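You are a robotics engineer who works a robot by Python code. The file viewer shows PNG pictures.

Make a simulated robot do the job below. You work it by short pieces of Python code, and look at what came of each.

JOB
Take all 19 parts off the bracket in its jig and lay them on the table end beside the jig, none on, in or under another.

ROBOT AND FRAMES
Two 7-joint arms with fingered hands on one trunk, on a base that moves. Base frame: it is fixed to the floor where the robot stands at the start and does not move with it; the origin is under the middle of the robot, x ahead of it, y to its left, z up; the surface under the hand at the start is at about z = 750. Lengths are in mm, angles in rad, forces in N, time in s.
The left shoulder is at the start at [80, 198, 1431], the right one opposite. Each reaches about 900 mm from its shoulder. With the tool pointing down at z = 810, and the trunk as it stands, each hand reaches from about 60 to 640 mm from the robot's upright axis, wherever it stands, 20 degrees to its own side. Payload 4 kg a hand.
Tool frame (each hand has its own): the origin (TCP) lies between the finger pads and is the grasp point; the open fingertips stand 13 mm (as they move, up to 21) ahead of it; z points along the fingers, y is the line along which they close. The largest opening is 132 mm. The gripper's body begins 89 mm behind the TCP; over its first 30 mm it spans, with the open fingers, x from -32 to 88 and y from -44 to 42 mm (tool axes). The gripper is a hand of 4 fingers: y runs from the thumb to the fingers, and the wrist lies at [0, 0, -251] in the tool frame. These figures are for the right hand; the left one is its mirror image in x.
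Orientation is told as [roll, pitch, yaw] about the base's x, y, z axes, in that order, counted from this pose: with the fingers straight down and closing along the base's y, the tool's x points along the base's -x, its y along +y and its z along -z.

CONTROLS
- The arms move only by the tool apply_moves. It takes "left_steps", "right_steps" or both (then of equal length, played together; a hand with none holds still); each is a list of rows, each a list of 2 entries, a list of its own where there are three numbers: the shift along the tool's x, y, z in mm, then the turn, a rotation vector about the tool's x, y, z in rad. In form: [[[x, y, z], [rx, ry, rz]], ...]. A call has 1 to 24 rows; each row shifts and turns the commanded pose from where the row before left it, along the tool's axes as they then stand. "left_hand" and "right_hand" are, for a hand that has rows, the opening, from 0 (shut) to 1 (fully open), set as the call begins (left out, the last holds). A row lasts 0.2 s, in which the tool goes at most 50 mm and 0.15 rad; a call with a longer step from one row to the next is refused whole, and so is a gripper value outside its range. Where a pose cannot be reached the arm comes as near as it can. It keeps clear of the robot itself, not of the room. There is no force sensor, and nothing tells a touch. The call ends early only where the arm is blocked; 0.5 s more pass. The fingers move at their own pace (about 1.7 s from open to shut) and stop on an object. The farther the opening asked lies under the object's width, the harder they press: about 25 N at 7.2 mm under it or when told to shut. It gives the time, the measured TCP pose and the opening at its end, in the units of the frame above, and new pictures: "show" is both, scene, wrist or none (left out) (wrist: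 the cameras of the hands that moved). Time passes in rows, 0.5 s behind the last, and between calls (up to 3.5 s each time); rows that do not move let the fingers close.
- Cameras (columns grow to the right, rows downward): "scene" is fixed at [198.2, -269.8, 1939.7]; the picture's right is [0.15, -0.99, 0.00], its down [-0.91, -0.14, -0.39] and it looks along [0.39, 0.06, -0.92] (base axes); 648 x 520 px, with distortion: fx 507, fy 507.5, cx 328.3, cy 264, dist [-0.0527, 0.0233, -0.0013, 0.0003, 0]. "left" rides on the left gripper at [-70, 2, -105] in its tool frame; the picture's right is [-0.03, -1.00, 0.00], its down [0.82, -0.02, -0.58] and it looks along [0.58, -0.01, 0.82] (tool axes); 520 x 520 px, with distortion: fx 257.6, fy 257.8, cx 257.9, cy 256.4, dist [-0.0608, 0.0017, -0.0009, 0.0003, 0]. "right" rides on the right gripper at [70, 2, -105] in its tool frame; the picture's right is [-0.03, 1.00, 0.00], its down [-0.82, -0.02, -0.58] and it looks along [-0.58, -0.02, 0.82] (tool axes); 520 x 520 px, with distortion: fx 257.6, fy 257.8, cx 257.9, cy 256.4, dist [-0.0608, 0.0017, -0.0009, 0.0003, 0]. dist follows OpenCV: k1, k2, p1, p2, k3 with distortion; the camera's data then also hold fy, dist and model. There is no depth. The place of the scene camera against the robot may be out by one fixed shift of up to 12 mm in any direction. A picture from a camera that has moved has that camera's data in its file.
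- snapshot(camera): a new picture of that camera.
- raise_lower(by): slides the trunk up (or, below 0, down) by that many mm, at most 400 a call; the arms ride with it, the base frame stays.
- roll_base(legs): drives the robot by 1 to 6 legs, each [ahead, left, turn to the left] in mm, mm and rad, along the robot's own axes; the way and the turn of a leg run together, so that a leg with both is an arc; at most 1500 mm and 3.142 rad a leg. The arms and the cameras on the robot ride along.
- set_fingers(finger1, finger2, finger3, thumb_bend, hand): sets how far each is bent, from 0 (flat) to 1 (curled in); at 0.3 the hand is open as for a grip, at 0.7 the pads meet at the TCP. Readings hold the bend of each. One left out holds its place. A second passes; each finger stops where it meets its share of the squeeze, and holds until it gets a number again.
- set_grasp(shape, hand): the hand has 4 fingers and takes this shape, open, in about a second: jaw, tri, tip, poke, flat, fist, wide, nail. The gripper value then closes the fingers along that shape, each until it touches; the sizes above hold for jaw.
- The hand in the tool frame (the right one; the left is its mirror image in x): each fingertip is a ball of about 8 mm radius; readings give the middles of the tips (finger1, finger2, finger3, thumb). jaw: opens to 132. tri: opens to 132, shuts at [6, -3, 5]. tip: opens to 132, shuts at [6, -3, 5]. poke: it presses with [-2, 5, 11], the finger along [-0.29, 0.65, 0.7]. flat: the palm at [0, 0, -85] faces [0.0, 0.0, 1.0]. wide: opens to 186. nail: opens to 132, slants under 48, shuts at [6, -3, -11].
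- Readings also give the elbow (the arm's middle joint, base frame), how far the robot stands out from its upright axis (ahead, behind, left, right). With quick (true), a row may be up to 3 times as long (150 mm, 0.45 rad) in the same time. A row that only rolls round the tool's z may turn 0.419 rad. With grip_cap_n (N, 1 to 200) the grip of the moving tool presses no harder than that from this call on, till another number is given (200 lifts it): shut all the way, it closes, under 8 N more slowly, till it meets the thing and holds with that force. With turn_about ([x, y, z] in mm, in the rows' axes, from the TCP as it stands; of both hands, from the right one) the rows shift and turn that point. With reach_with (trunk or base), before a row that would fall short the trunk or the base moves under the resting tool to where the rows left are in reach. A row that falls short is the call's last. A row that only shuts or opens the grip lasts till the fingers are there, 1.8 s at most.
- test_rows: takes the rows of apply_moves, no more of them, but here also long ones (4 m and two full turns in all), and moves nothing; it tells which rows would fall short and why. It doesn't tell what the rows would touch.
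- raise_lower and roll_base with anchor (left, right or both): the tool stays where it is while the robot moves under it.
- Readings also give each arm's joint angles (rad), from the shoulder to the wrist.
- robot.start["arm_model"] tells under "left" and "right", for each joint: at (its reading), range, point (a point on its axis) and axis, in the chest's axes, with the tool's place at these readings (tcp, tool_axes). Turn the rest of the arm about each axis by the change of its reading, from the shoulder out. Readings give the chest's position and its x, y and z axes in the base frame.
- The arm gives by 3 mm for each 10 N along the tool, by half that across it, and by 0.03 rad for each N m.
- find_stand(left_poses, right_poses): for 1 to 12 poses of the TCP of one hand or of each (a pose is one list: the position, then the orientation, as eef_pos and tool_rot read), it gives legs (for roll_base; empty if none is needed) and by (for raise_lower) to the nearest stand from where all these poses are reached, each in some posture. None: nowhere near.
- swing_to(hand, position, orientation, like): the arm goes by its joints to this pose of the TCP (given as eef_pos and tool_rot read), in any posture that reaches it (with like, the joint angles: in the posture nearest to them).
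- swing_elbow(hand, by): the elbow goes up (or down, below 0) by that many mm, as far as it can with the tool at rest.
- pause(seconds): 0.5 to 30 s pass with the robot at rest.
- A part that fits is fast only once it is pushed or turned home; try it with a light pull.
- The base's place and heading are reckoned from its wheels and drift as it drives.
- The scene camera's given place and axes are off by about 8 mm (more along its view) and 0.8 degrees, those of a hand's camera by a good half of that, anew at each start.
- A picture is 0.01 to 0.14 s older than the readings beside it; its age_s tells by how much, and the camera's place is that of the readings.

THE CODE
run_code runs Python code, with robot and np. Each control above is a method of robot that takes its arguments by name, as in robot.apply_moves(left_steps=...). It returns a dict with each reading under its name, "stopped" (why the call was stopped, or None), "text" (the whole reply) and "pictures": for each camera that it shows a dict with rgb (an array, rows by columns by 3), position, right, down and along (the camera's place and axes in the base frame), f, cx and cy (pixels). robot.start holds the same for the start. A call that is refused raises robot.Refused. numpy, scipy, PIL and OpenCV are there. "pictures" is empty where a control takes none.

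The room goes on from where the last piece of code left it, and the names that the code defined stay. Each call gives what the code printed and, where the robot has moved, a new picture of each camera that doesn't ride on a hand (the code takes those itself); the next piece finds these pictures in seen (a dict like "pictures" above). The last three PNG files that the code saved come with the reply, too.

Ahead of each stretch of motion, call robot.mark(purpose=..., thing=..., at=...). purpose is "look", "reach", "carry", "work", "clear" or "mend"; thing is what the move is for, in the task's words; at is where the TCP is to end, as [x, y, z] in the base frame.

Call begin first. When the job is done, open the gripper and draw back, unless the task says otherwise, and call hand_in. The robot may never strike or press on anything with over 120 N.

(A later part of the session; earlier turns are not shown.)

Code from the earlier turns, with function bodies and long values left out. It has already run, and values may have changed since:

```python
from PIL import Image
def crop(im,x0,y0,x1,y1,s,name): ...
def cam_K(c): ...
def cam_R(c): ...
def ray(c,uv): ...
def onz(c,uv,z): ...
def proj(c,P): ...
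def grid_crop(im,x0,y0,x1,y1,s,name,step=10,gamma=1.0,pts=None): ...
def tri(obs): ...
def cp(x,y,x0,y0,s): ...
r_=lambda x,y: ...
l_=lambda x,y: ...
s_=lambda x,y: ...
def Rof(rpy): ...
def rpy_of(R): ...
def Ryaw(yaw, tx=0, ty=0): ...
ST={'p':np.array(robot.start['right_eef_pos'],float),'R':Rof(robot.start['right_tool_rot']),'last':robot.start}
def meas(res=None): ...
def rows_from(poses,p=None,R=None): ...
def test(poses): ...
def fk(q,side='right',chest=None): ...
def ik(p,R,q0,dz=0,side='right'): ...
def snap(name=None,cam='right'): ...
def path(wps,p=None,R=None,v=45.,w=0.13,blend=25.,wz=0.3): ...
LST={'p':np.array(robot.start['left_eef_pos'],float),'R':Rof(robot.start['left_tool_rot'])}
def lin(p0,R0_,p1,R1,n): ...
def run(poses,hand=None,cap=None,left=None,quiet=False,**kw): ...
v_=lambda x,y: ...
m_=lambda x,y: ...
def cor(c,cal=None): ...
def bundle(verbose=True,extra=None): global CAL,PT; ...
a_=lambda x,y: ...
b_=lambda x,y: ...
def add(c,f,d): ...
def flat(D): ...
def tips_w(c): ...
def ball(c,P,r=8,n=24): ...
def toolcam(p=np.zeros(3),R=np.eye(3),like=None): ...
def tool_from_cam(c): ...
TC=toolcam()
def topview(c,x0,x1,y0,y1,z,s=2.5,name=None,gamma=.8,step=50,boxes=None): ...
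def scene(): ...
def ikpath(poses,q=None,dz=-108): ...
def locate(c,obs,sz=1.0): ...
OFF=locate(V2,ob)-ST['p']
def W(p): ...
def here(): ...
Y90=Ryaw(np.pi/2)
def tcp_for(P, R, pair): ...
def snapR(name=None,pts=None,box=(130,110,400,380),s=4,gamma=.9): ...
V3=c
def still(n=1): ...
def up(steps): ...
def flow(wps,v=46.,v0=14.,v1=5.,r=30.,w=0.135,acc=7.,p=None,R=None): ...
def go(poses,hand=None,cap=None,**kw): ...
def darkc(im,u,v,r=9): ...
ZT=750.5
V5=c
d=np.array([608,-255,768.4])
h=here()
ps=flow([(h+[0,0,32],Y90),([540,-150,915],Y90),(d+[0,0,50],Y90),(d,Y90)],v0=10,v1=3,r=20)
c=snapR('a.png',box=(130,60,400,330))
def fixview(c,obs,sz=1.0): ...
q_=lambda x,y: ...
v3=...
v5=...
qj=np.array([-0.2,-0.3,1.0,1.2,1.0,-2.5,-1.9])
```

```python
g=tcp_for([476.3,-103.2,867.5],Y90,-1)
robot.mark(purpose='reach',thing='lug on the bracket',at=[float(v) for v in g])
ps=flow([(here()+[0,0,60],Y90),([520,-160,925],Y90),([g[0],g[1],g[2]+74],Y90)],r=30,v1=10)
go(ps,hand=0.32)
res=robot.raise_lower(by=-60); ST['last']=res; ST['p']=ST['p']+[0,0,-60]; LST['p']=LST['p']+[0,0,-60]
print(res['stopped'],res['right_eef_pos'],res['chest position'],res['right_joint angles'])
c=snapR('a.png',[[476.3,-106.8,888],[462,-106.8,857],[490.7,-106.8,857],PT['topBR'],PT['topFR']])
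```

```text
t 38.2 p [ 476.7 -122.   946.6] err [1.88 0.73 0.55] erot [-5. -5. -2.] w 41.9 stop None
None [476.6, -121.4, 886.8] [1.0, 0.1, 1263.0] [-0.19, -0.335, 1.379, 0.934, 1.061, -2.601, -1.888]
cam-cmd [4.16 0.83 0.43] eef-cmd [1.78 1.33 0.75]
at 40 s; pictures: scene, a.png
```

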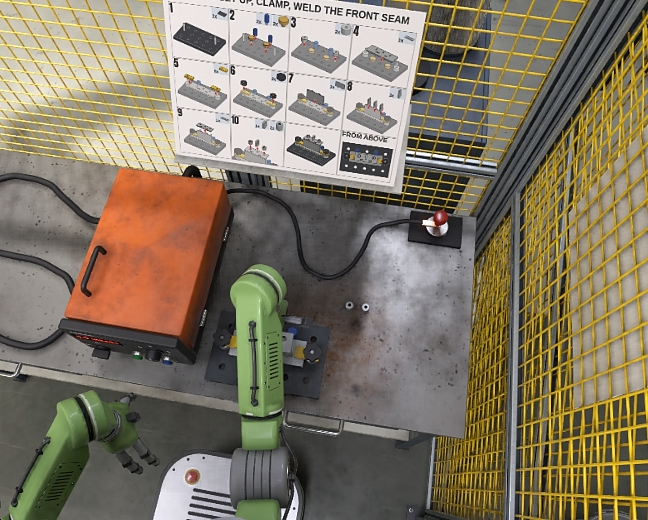

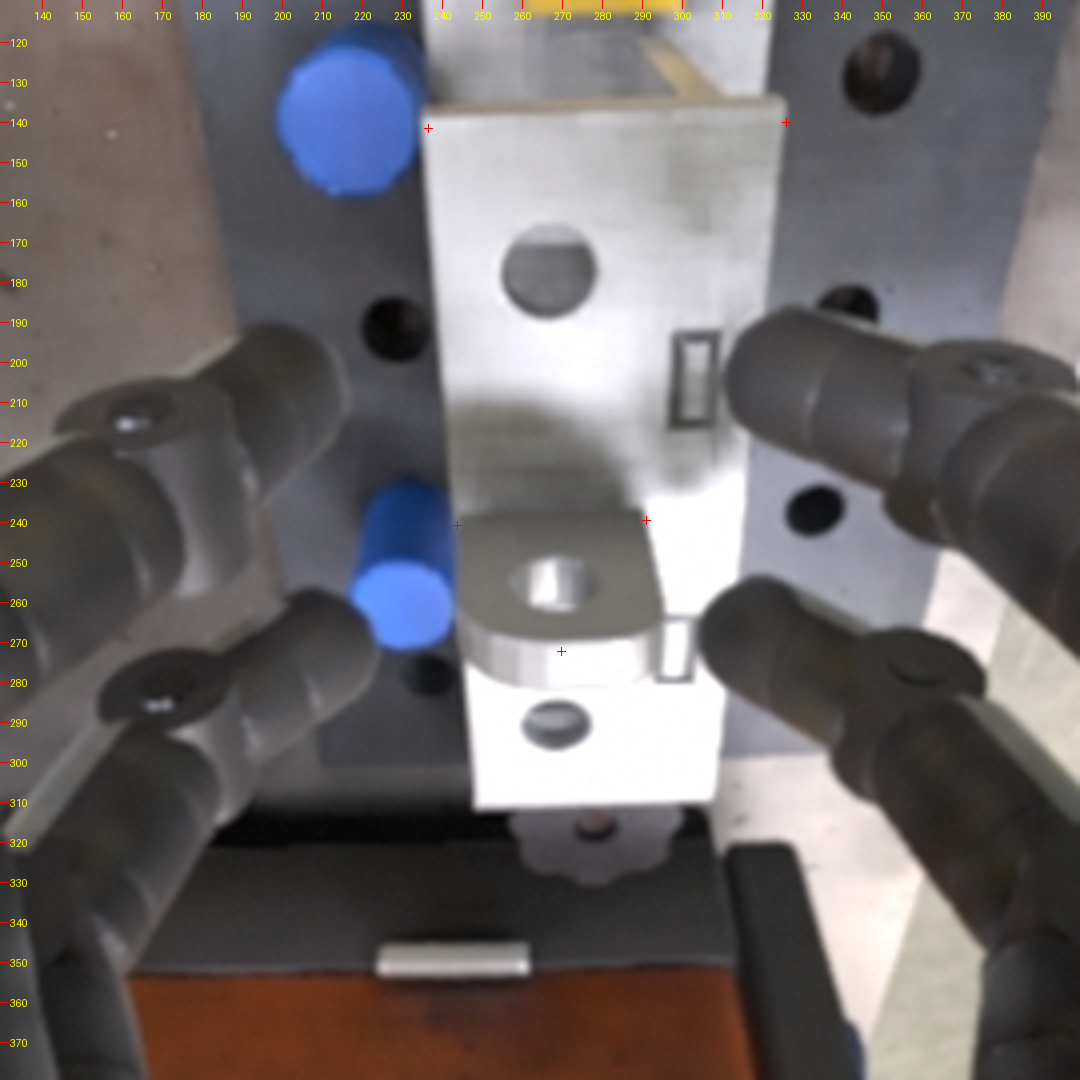

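```python
V6=c
PT['holeR']=np.array([476.1,-143.4,857]);PT['holeL']=np.array([475.9,-63.4,857])
for k in('topBR','topFR','topBL','topFL'): PT[k][2]=857
def relocate(c,obs,sz=1.0):
    global OFF
    p=locate(c,obs,sz); new=p-c['cmd'][0]; print('offset',OFF,'->',new,' true-eef',p-meas(c['res'])[0]); OFF=new
relocate(c,[(PT['topBR'],q_(424,117)),(PT['topFR'],q_(783,108)),(PT['topBL'],q_(476,809)),(PT['topFL'],q_(714,800)),(PT['holeR'],q_(549,271)),(PT['holeL'],q_(556,725)),([462.2,-106.8,857],q_(641,511))])
go(flow([(g,Y90)],v0=8))
c=snapR()
def grip(cap=200,wait=3,hand=0):
    res=run(still(1+wait),hand=hand,cap=cap); print(res['right_fingertips']); return res
robot.mark(purpose='carry',thing='lug',at=[574,-505,768])
run(still(4)+up([1,2,3,4,6]),hand=0,cap=200); print(ST['last']['right_fingertips'])
c2=snapR()
A=grid_crop(c['rgb'],180,170,350,340,4,'a.png');B=grid_crop(c2['rgb'],180,170,350,340,4,'a.png')
Image.fromarray(np.hstack([np.array(A),np.array(B)])).save('a.png')
```

```text
offset [1.48 1.53 0.45] -> [3.74 2.34 0.55]  true-eef [ 1.96  1.01 -0.21]
t 40.4 p [ 473.7 -123.6  871.1] err [ 1.14 -0.06 -0.85] erot [-3. -2. -2.] w 41.9 stop None
cam-cmd [3.24 1.1  0.96] eef-cmd [ 1.14 -0.06 -0.85]
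t 47.3 p [ 474.2 -123.1  890. ] err [1.64 0.44 2.05] erot [-5. -4. -2.] w 5.3 stop None
[[18.2, 5.6, 4.0], [-17.7, 18.8, 4.9], [-17.8, -18.8, 4.6], [17.7, -2.4, 4.5]]
cam-cmd [ 2.84 -0.72 -0.05] eef-cmd [1.64 0.44 2.05]
at 47 s; pictures: scene, a.png
```

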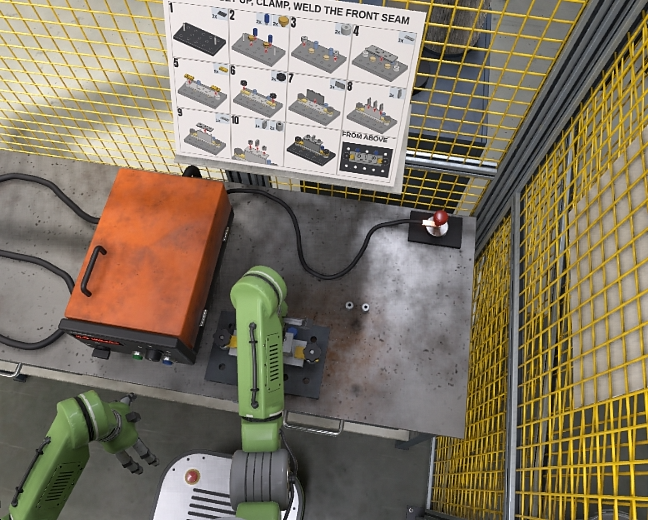

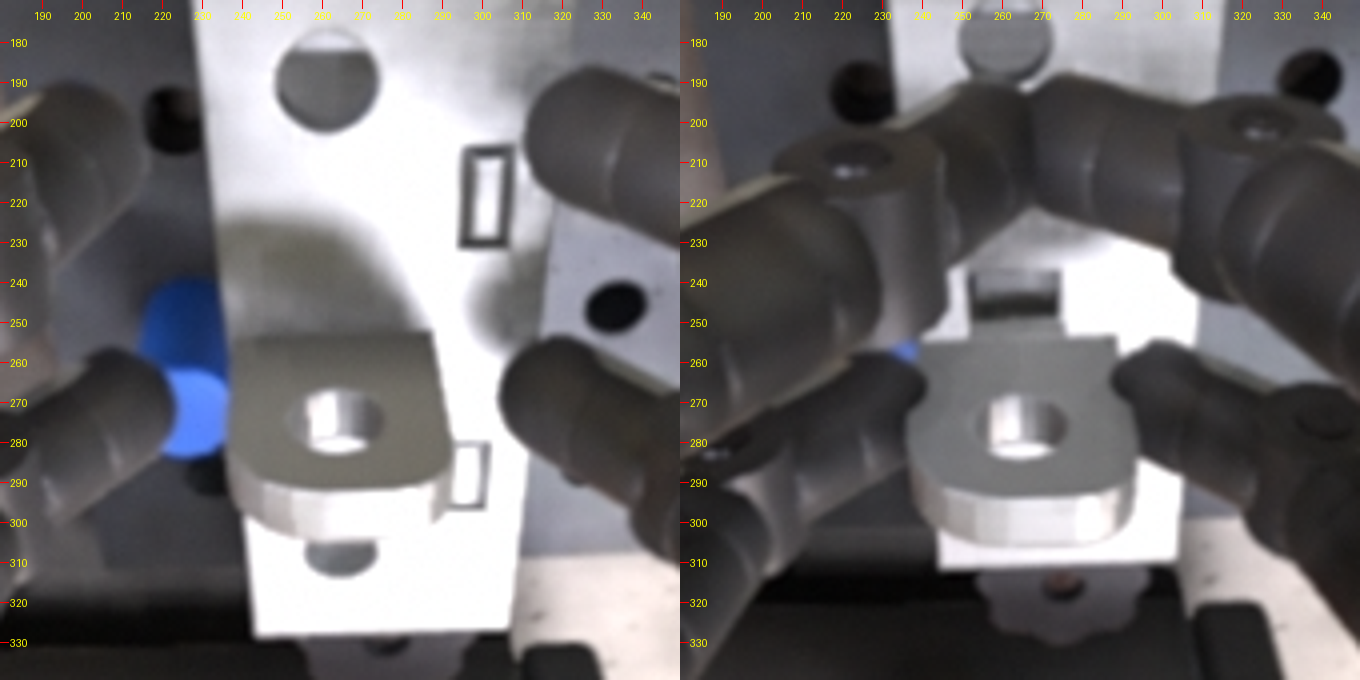

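```python
tc=cor(TC)
def intool(uv,axis,val):
    d=ray(tc,[uv])[0]; p=tc['position']; return p+d*(val-p[axis])/d[axis]
for x in (-13,-14.5,-16,-17.5):
    print(x,intool((239,254.3),0,x),intool((288.7,253.2),0,x),intool((265,293.5),0,x),intool((264,249),0,x))
print('before')
for x in (-13,-14.5,-16,-17.5):
    print(x,intool((237.5,253.5),0,x),intool((287.3,252),0,x),intool((264,291.5),0,x))
grid_crop(c2['rgb'],215,225,315,315,11,'a.png',gamma=.7,pts=np.vstack([ball(tc,np.array(P)) for P in ST['last']['right_fingertips']]))
```

```text
-13 [-13.   -13.54  12.08] [-13.    13.69  11.9 ] [-13.    -0.27 -19.14] [-13.     0.3   16.63]
-14.5 [-14.5  -13.75  14.22] [-14.5   13.99  14.04] [-14.5   -0.23 -17.58] [-14.5    0.35  18.85]
-16 [-16.   -13.96  16.35] [-16.    14.28  16.17] [-16.    -0.2  -16.02] [-16.     0.4   21.07]
-17.5 [-17.5  -14.17  18.49] [-17.5   14.57  18.31] [-17.5   -0.16 -14.46] [-17.5    0.44  23.3 ]
before
-13 [-13.   -14.41  12.88] [-13.    13.04  13.08] [-13.    -0.68 -17.82]
-14.5 [-14.5  -14.63  15.03] [-14.5   13.33  15.24] [-14.5   -0.65 -16.24]
-16 [-16.   -14.86  17.19] [-16.    13.61  17.4 ] [-16.    -0.62 -14.65]
-17.5 [-17.5  -15.08  19.34] [-17.5   13.89  19.56] [-17.5   -0.6  -13.07]
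at 47 s; pictures: a.png
```

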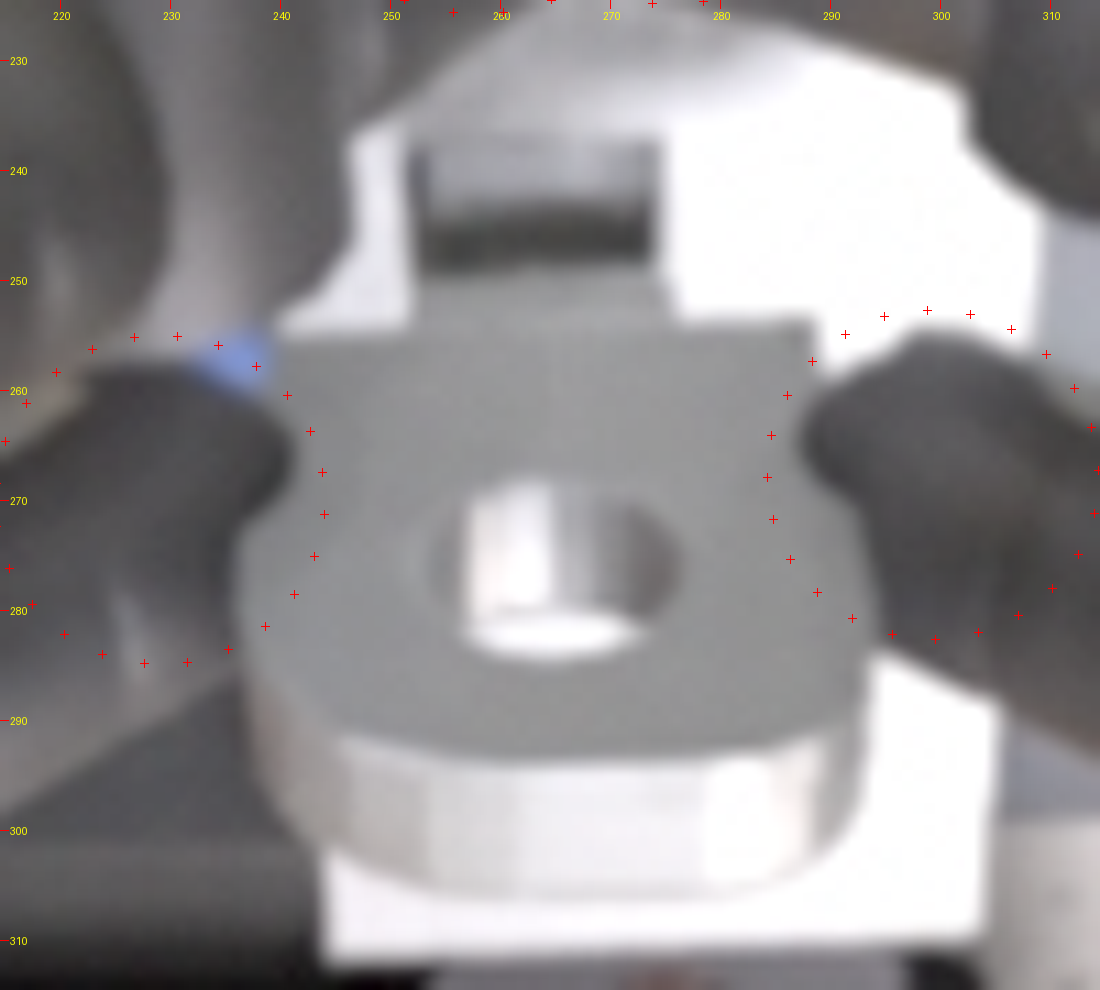

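```python
Rb=Ryaw(np.pi/2,0,1.05)
P=np.array([574,-512,ZT+14.5])
d=tcp_for(P,Rb,-1); h=here()
ps=flow([(h+[15,-60,6],Y90),(d+[0,0,45],Rb),(d,Rb)],v1=5); print(len(ps))
go(ps)
c=snapR('a.png',box=(100,100,430,430),s=3); print(ST['last']['right_fingertips'],ST['last']['right_joint angles'])
```

```text
14
t 50.6 p [ 572.2 -519.6  784.2] err [ 1.94 -0.64  1.64] erot [-1. -1. -3.] w 5.3 stop None
cam-cmd [ 4.31 -0.5   0.29] eef-cmd [ 1.94 -0.64  1.64]
[[18.2, 5.6, 4.0], [-17.7, 18.8, 4.9], [-17.8, -18.8, 4.6], [17.7, -2.4, 4.5]] [0.206, 0.442, 0.291, 0.625, -0.639, -1.532, -2.601]
at 51 s; pictures: scene, a.png
```

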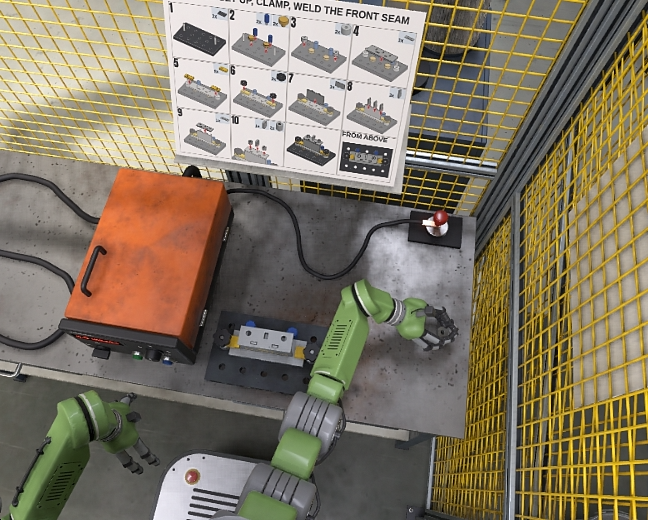

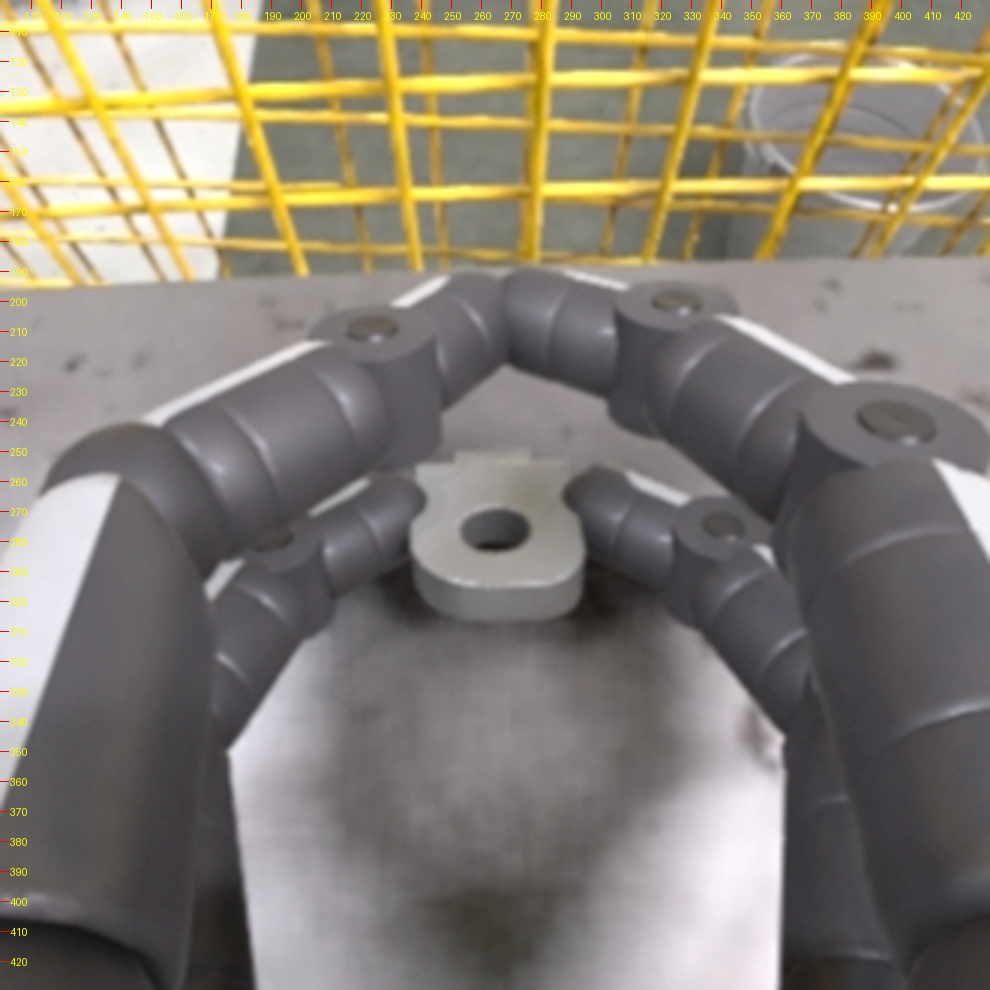

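```python
run(up([-2,-2,-2,-1.5]),cap=6)
c=snapR(); print(ST['last']['right_fingertips'])
robot.mark(purpose='clear',thing='lug',at=[574,-519,776])
run(still(),hand=0.33)
c2=snapR()
A=grid_crop(c['rgb'],180,170,350,340,4,'a.png');B=grid_crop(c2['rgb'],180,170,350,340,4,'a.png')
Image.fromarray(np.hstack([np.array(A),np.array(B)])).save('a.png')
```

```text
t 51.8 p [ 573.5 -518.   777.8] err [3.24 0.96 2.74] erot [-1. -1. -1.] w 4.9 stop None
cam-cmd [ 3.52 -0.04  1.91] eef-cmd [3.24 0.96 2.74]
[[18.1, 6.9, 5.0], [-18.3, 19.4, 4.5], [-17.8, -18.8, 4.6], [17.9, -4.0, 5.6]]
t 52.8 p [ 573.4 -518.3  777.4] err [3.14 0.66 2.34] erot [-1. -1. -1.] w 43.4 stop None
cam-cmd [ 3.39 -0.26  1.47] eef-cmd [3.14 0.66 2.34]
at 53 s; pictures: scene, a.png
```

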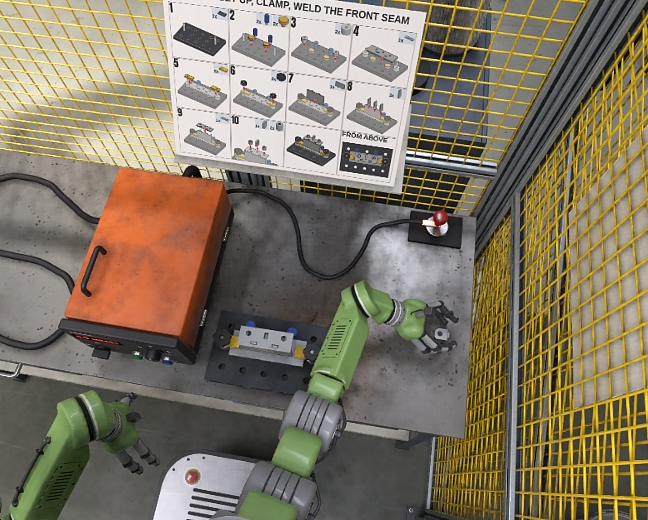

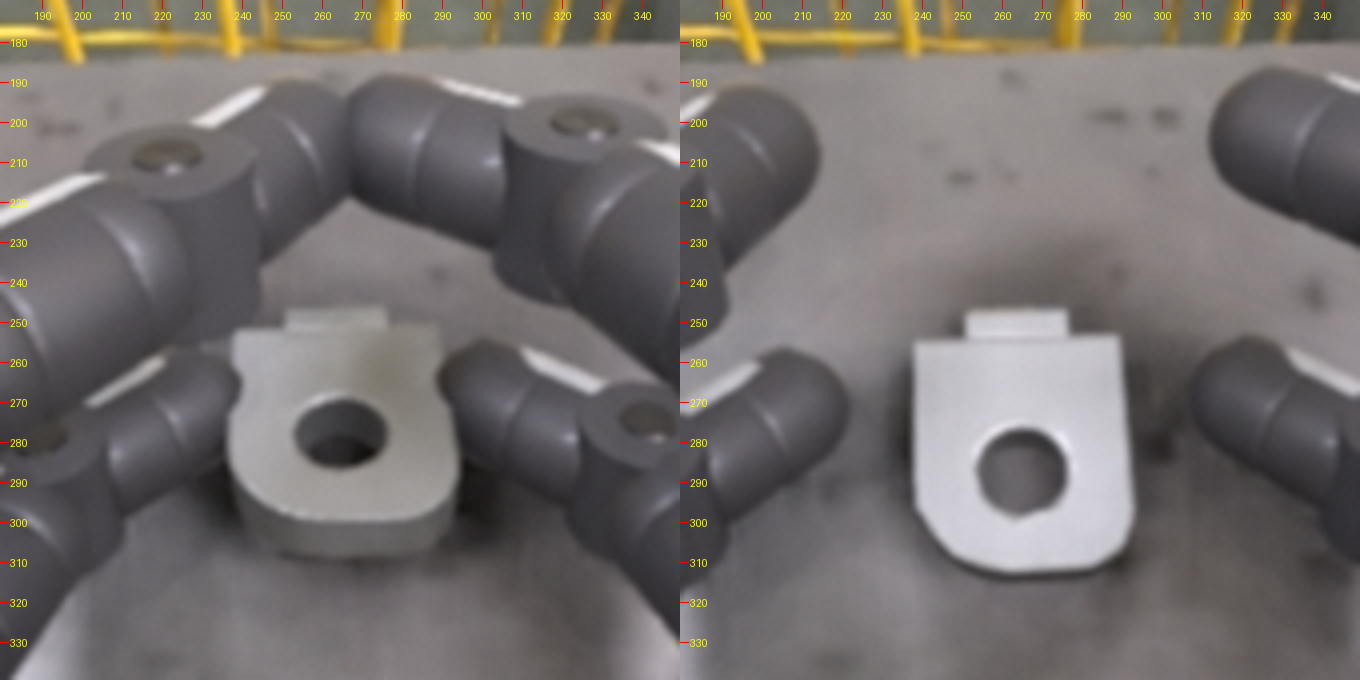

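```python
g=np.array([468.6,-103.4,854.2+5])
robot.mark(purpose='reach',thing='top plate of the bracket',at=[float(v) for v in g])
h=here()
ps=flow([(h+[0,8,40],Rb),([485,-200,895],Y90),(g+[0,0,36],Y90),(g+[0,0,14],Y90)],r=25,v0=10); print(len(ps))
go(ps,hand=0.46)
c=snapR('a.png',[PT[k] for k in('topBR','topFR','topBL','topFL','holeR','holeL')],box=(130,70,400,340))
```

```text
15
t 56.2 p [ 464.8 -105.1  872.3] err [-0.06  0.64 -0.35] erot [-7. -3.  0.] w 59.9 stop None
cam-cmd [ 1.5   1.83 -1.05] eef-cmd [-0.06  0.64 -0.35]
at 56 s; pictures: scene, a.png
```

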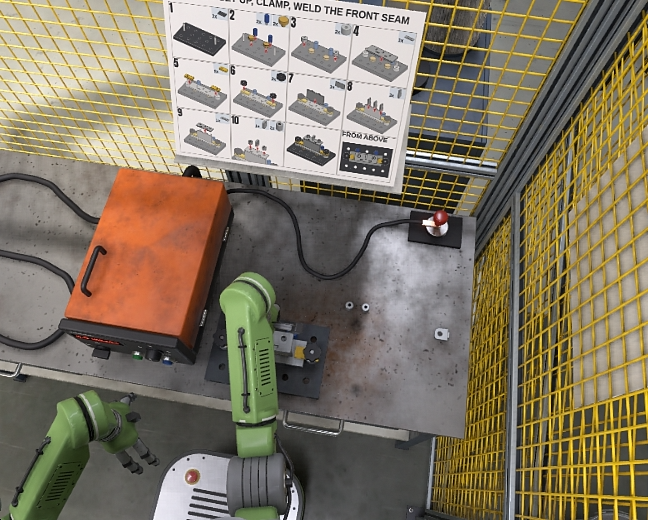

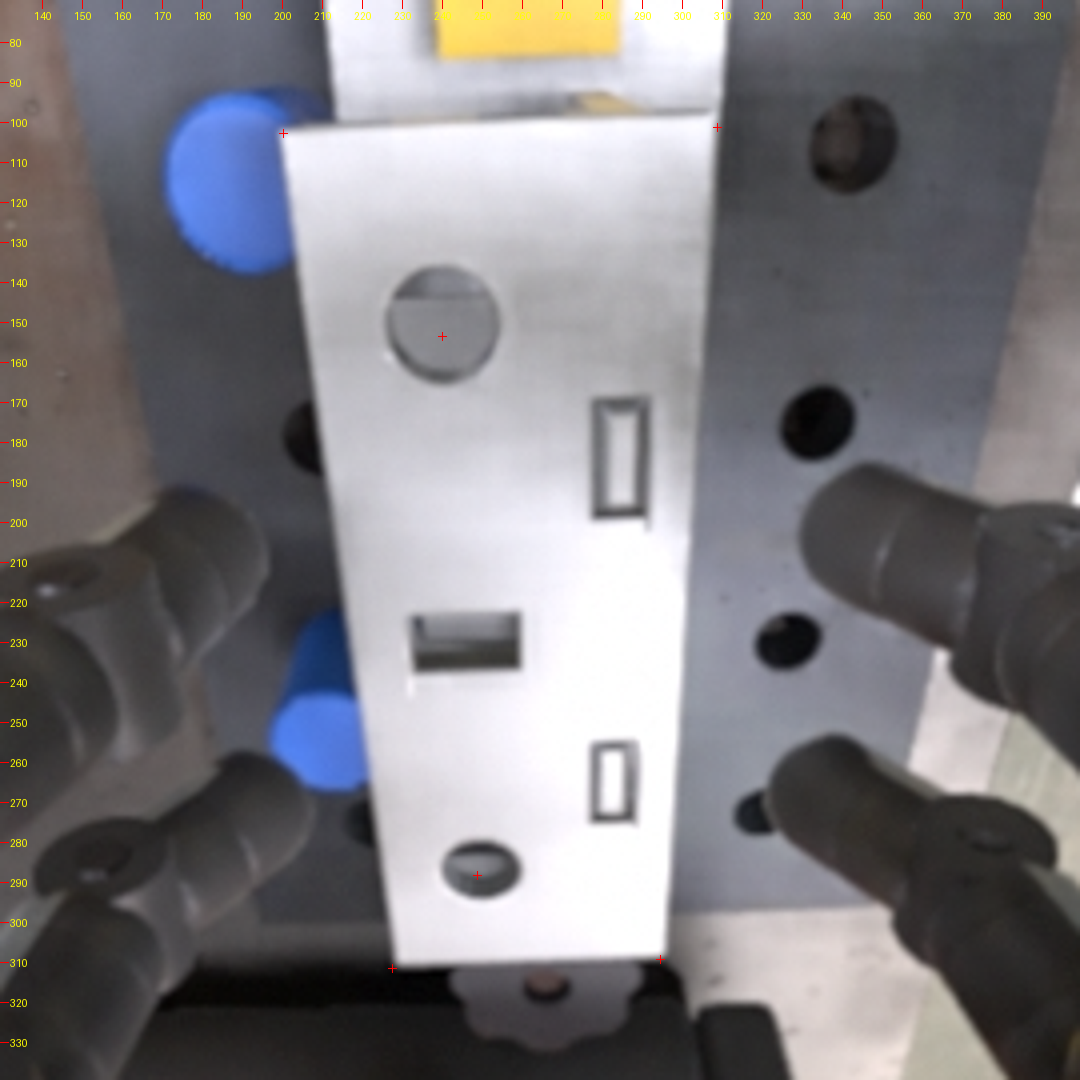

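```python
V7=c; z_=lambda x,y:cp(x,y,130,70,4)
PT['topBR']=np.array([491.3,-163.3,857]);PT['topFR']=np.array([446.4,-163.4,857]);PT['topFL']=np.array([446.1,-43.5,857]);PT['topBL']=np.array([491.0,-43.4,857])
ob=[(PT['topBR'],z_(282,129)),(PT['topFR'],z_(712,113)),(PT['topBL'],z_(396,967)),(PT['topFL'],z_(665,960)),(PT['holeR'],z_(443,326)),(PT['holeL'],z_(482,869)),(PT['h4'],z_(853,145)),(PT['h3'],z_(818,423)),(PT['h2'],z_(788,641))]
relocate(c,ob,2.0)
cc=fixview(c,ob,2.0); print([np.round(proj(cc,P)[0]-uv,1) for P,uv in ob])
g=np.array([468.7,-103.4,854.0+5])
go(flow([(g,Y90)],v0=8))
c=snapR()
robot.mark(purpose='carry',thing='top plate',at=[469,-325,763])
run(still(2)+up([1,2,3,4,6]),hand=0,cap=200); print(ST['last']['right_fingertips'])
c2=snapR()
A=grid_crop(c['rgb'],160,80,370,350,3,'a.png');B=grid_crop(c2['rgb'],160,80,370,350,3,'a.png')
Image.fromarray(np.hstack([np.array(A),np.array(B)])).save('a.png')
cl=snap(None,'left'); grid_crop(cl['rgb'],190,360,400,490,6,'b.png')
```

```text
offset [3.74 2.34 0.55] -> [ 1.47  2.69 -0.82]  true-eef [ 1.54  2.05 -0.47]
[array([-0.7,  0.3]), array([3.3, 0.6]), array([-1.1, -1.1]), array([-0.8, -1.1]), array([-0.3,  0.5]), array([-1.3,  0.4]), array([-0.1, -0.4]), array([-0.3, -0.1]), array([-0.2, -0.2])]
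t 56.9 p [ 468.7 -104.4  860.5] err [1.47 1.69 0.68] erot [-7. -3.  2.] w 59.9 stop None
cam-cmd [4.07 3.21 0.03] eef-cmd [1.47 1.69 0.68]
t 59.7 p [ 467.7 -104.5  876.6] err [0.47 1.59 0.78] erot [-5. -1.  0.] w 39.2 stop None
[[18.7, 26.9, 4.7], [-18.1, 26.3, 4.3], [-17.7, -25.7, 4.5], [18.8, -25.8, 3.8]]
cam-cmd [3.38 1.8  0.96] eef-cmd [0.47 1.59 0.78]
at 60 s; pictures: scene, a.png, b.png
```

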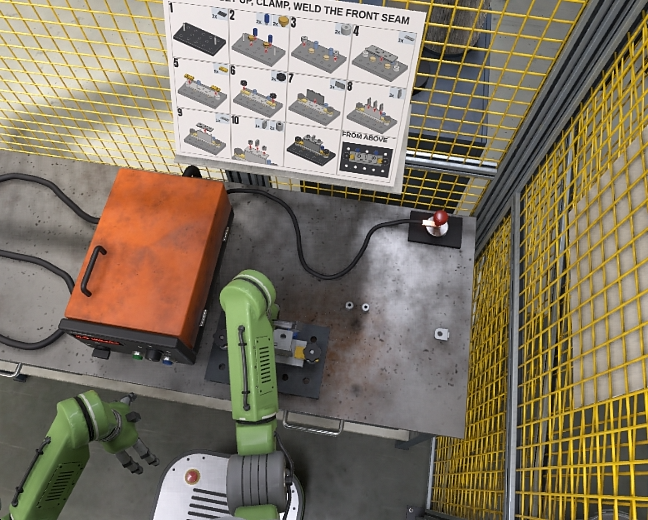

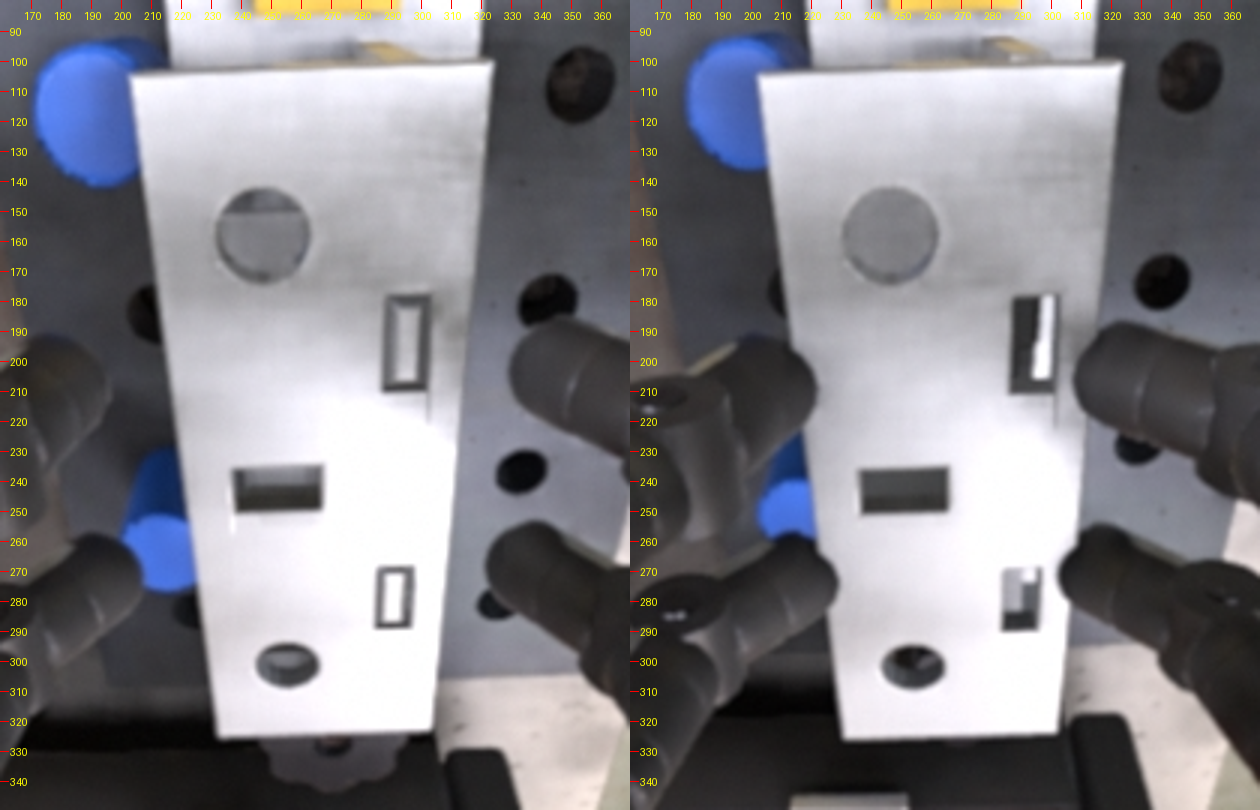

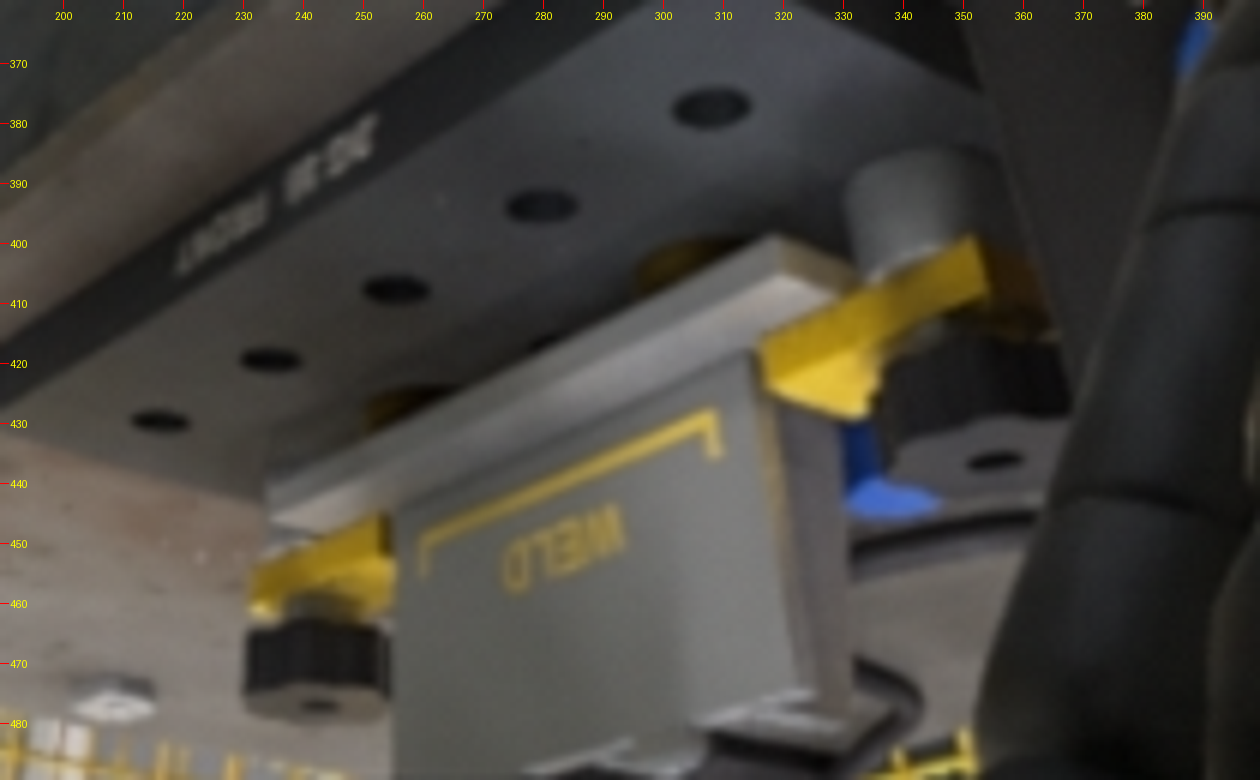

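```python
u_=lambda x,y:cp(x,y,160,80,3)
for z in (0,2,4,6):
    a,b,c_,d_=[intool(u_(x-630,y),2,z) for x,y in((758,75),(1123,64),(843,739),(1058,732))]
    print(z,a,b,c_,d_,np.linalg.norm(a-b),np.linalg.norm(c_-d_),np.linalg.norm(a-c_))
```

```text
0 [ 60.36 -21.14   0.  ] [60.45 21.77  0.  ] [-58.11 -21.29   0.  ] [-57.58  22.78   0.  ] 42.90594118416307 44.073915954846775 118.463792324298
2 [ 60.21 -21.51   2.  ] [60.31 22.23  2.  ] [-60.55 -21.66   2.  ] [-60.    23.26   2.  ] 43.73515282018375 44.92570018206812 120.75325509638382
4 [ 60.06 -21.87   4.  ] [60.16 22.69  4.  ] [-62.98 -22.03   4.  ] [-62.43  23.74   4.  ] 44.56436445620442 45.77748440928945 123.04271786846964
6 [ 59.91 -22.24   6.  ] [60.01 23.16  6.  ] [-65.42 -22.4    6.  ] [-64.86  24.23   6.  ] 45.393576092225096 46.62926863651079 125.33218064055544
at 60 s; pictures: none, as the robot has not moved
```

```python
OFF=np.array([2.5,1.8,0.3])
d=np.array([469,-326,762.0]); h=here()
ps=flow([(h+[0,-120,4],Y90),(d+[0,0,60],Y90),(d,Y90)],v=40,v0=10,v1=3); print(len(ps))
go(ps)
c=snapR(); print(ST['last']['right_fingertips'])
robot.mark(purpose='clear',thing='top plate',at=[469,-326,762])
run(still(),hand=0.42)
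c2=snapR()
A=grid_crop(c['rgb'],160,80,370,350,3,'a.png');B=grid_crop(c2['rgb'],160,80,370,350,3,'a.png')
Image.fromarray(np.hstack([np.array(A),np.array(B)])).save('a.png')
Sc=scene(); grid_crop(Sc['rgb'],205,305,335,395,9,'b.png',gamma=.7)
```

```text
11
t 62.2 p [ 469.7 -327.9  763.6] err [ 3.2 -0.1  1.9] erot [-5. -1.  0.] w 39.3 stop None
cam-cmd [ 4.57 -0.43  1.32] eef-cmd [ 3.2 -0.1  1.9]
[[18.7, 26.9, 4.7], [-18.1, 26.3, 4.3], [-17.7, -25.7, 4.5], [18.8, -25.8, 3.8]]
t 63.7 p [ 470.  -328.2  763.6] err [ 3.5 -0.4  1.9] erot [-5. -1.  0.] w 58.2 stop None
cam-cmd [4.13 0.76 1.64] eef-cmd [ 3.5 -0.4  1.9]
at 64 s; pictures: scene, a.png, b.png
```

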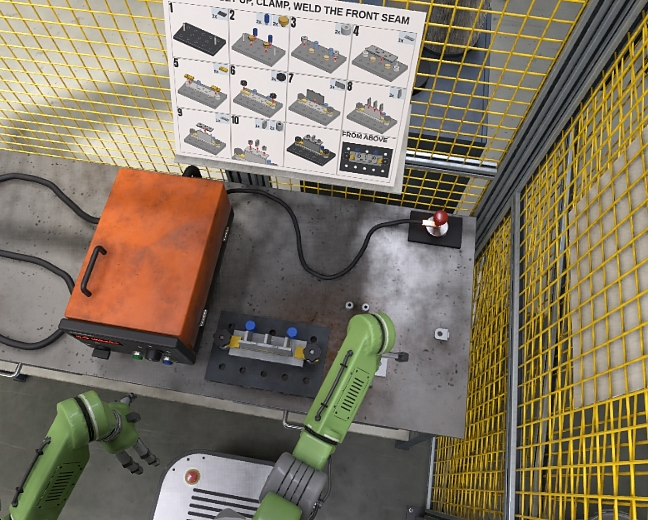

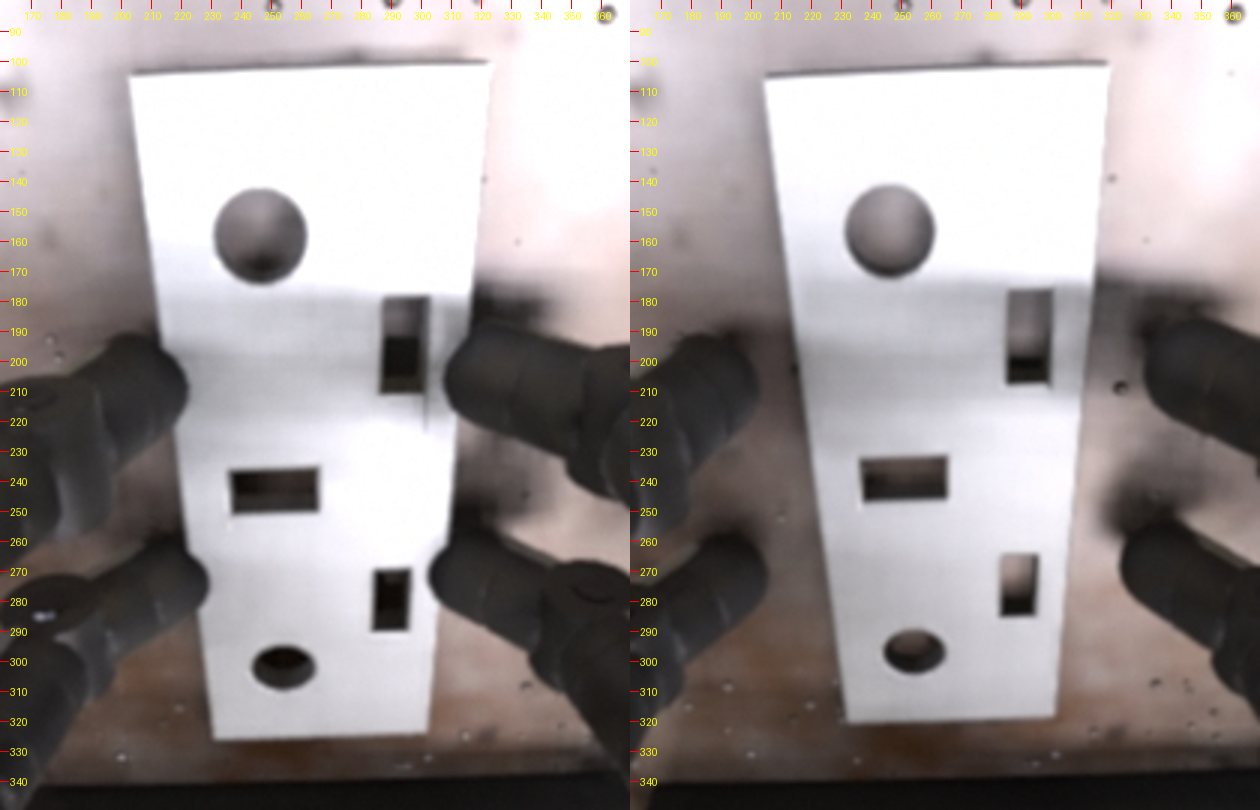

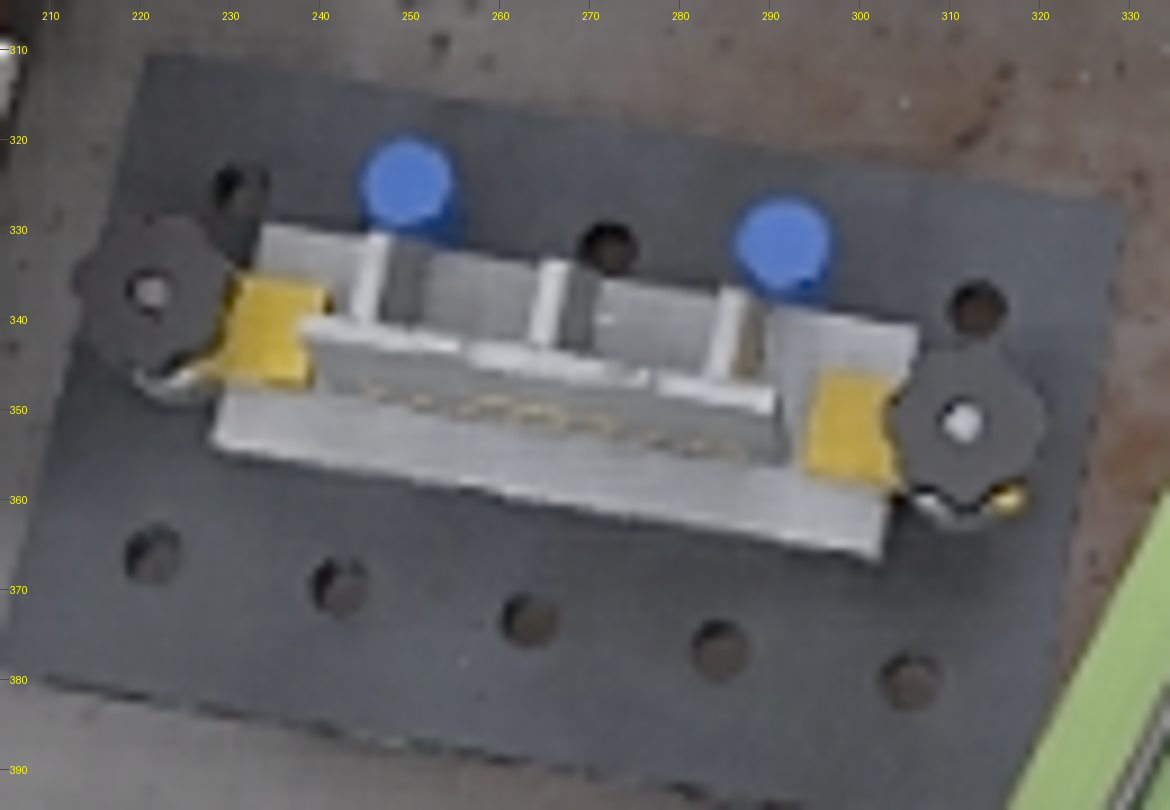

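```python
for nm,uv in (('hub1 L open',(74.5,219.5)),('hub1 R open',(455,207)),('hub2 R open',(490,258))):
    print(nm,[intool(uv,0,x) for x in (26,28,30)])
print('hub closed',[intool((222,209),0,x) for x in (26,28,30)],[intool((392,240),0,x) for x in (28,30)])
print('inner',intool((111.5,247),0,18),intool((108,237),0,18),intool((121.3,212),0,18))
print('web top',onz(Sc,[cp(303,325,205,305,9),cp(775,402,205,305,9)],851))
print('rib tops',onz(Sc,[cp(380,234,205,305,9),cp(362,322,205,305,9),cp(557,261,205,305,9),cp(542,346,205,305,9),cp(735,290,205,305,9),cp(717,378,205,305,9)],851))
Y0=Ryaw(0)
Rw=Ryaw(np.pi/2,0,1.0)
print(test([(W([460,-300,880]),Ryaw(1.2)),(W([438,-103,885]),Y0),(W([438,-103,847]),Y0),(W([438,-103,900]),Y0),(W([430,-300,890]),Ryaw(.8,0,.3)),(W([424,-490,850]),Rw),(W([424,-490,778]),Rw)]))
```

```text
hub1 L open [array([ 26.  , -72.31, -17.71]), array([ 28.  , -68.98, -21.79]), array([ 30.  , -65.64, -25.87])]
hub1 R open [array([ 26.  ,  73.54, -15.59]), array([ 28.  ,  69.94, -19.77]), array([ 30.  ,  66.34, -23.95])]
hub2 R open [array([ 26.  ,  62.59, -48.56]), array([ 28.  ,  59.51, -51.17]), array([ 30.  ,  56.43, -53.78])]
hub closed [array([ 26.  , -16.14, -13.18]), array([ 28.  , -15.48, -17.47]), array([ 30.  , -14.82, -21.77])] [array([ 28.  ,  36.39, -41.16]), array([ 30.  ,  34.46, -44.27])]
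inner [ 18.   -56.77 -25.35] [ 18.   -61.64 -18.  ] [ 18.   -65.98   4.51]
web top [[ 455.15  -44.99  851.  ]
 [ 455.62 -163.77  851.  ]]
rib tops [[ 481.01  -58.63  851.  ]
 [ 458.34  -59.22  851.  ]
 [ 481.61 -103.58  851.  ]
 [ 459.86 -104.41  851.  ]
 [ 481.71 -148.64  851.  ]
 [ 459.15 -148.56  851.  ]]
every row is in reach
right fingertips at the last pose, as now bent (base frame): [[385.0, -506.0, 792.0], [384.0, -487.0, 762.0], [462.0, -487.0, 762.0], [458.0, -506.0, 792.0]]
at 64 s; pictures: scene
```

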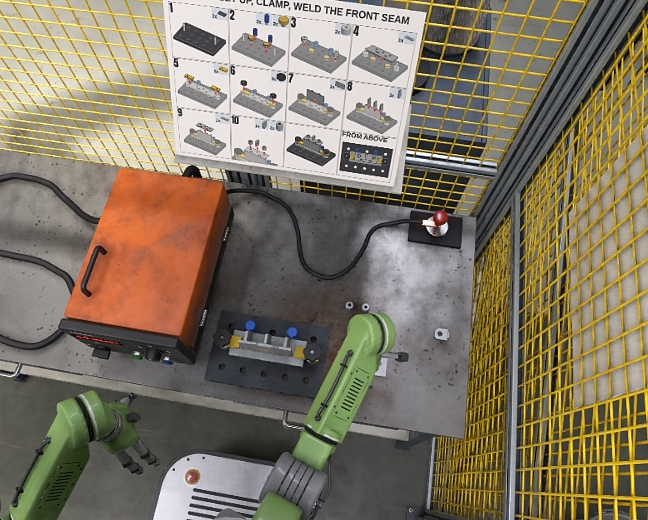

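```python
g=tcp_for([456.0,-103.4,842],Y0,-1)
robot.mark(purpose='reach',thing='web of the bracket',at=[float(v) for v in g])
h=here()
ps=flow([(h+[0,0,70],Ryaw(1.35)),([450,-240,888],Ryaw(0.7)),(g+[0,0,42],Y0),(g+[0,0,20],Y0)],r=25,v0=14); print(len(ps))
go(ps,hand=1.0)
c=snapR('a.png',[PT[k] for k in('h1','h2','h3','h4','h5','studL','studR','plFL','plFR','pinL','pinR')],box=(60,110,470,360),s=3.6)
```

```text
15
t 67.1 p [ 437.4 -103.   867.2] err [1.9 2.2 0.5] erot [-1.  3.  1.] w 132.0 stop None
cam-cmd [ 3.44  0.32 -0.87] eef-cmd [1.9 2.2 0.5]
at 67 s; pictures: scene, a.png
```

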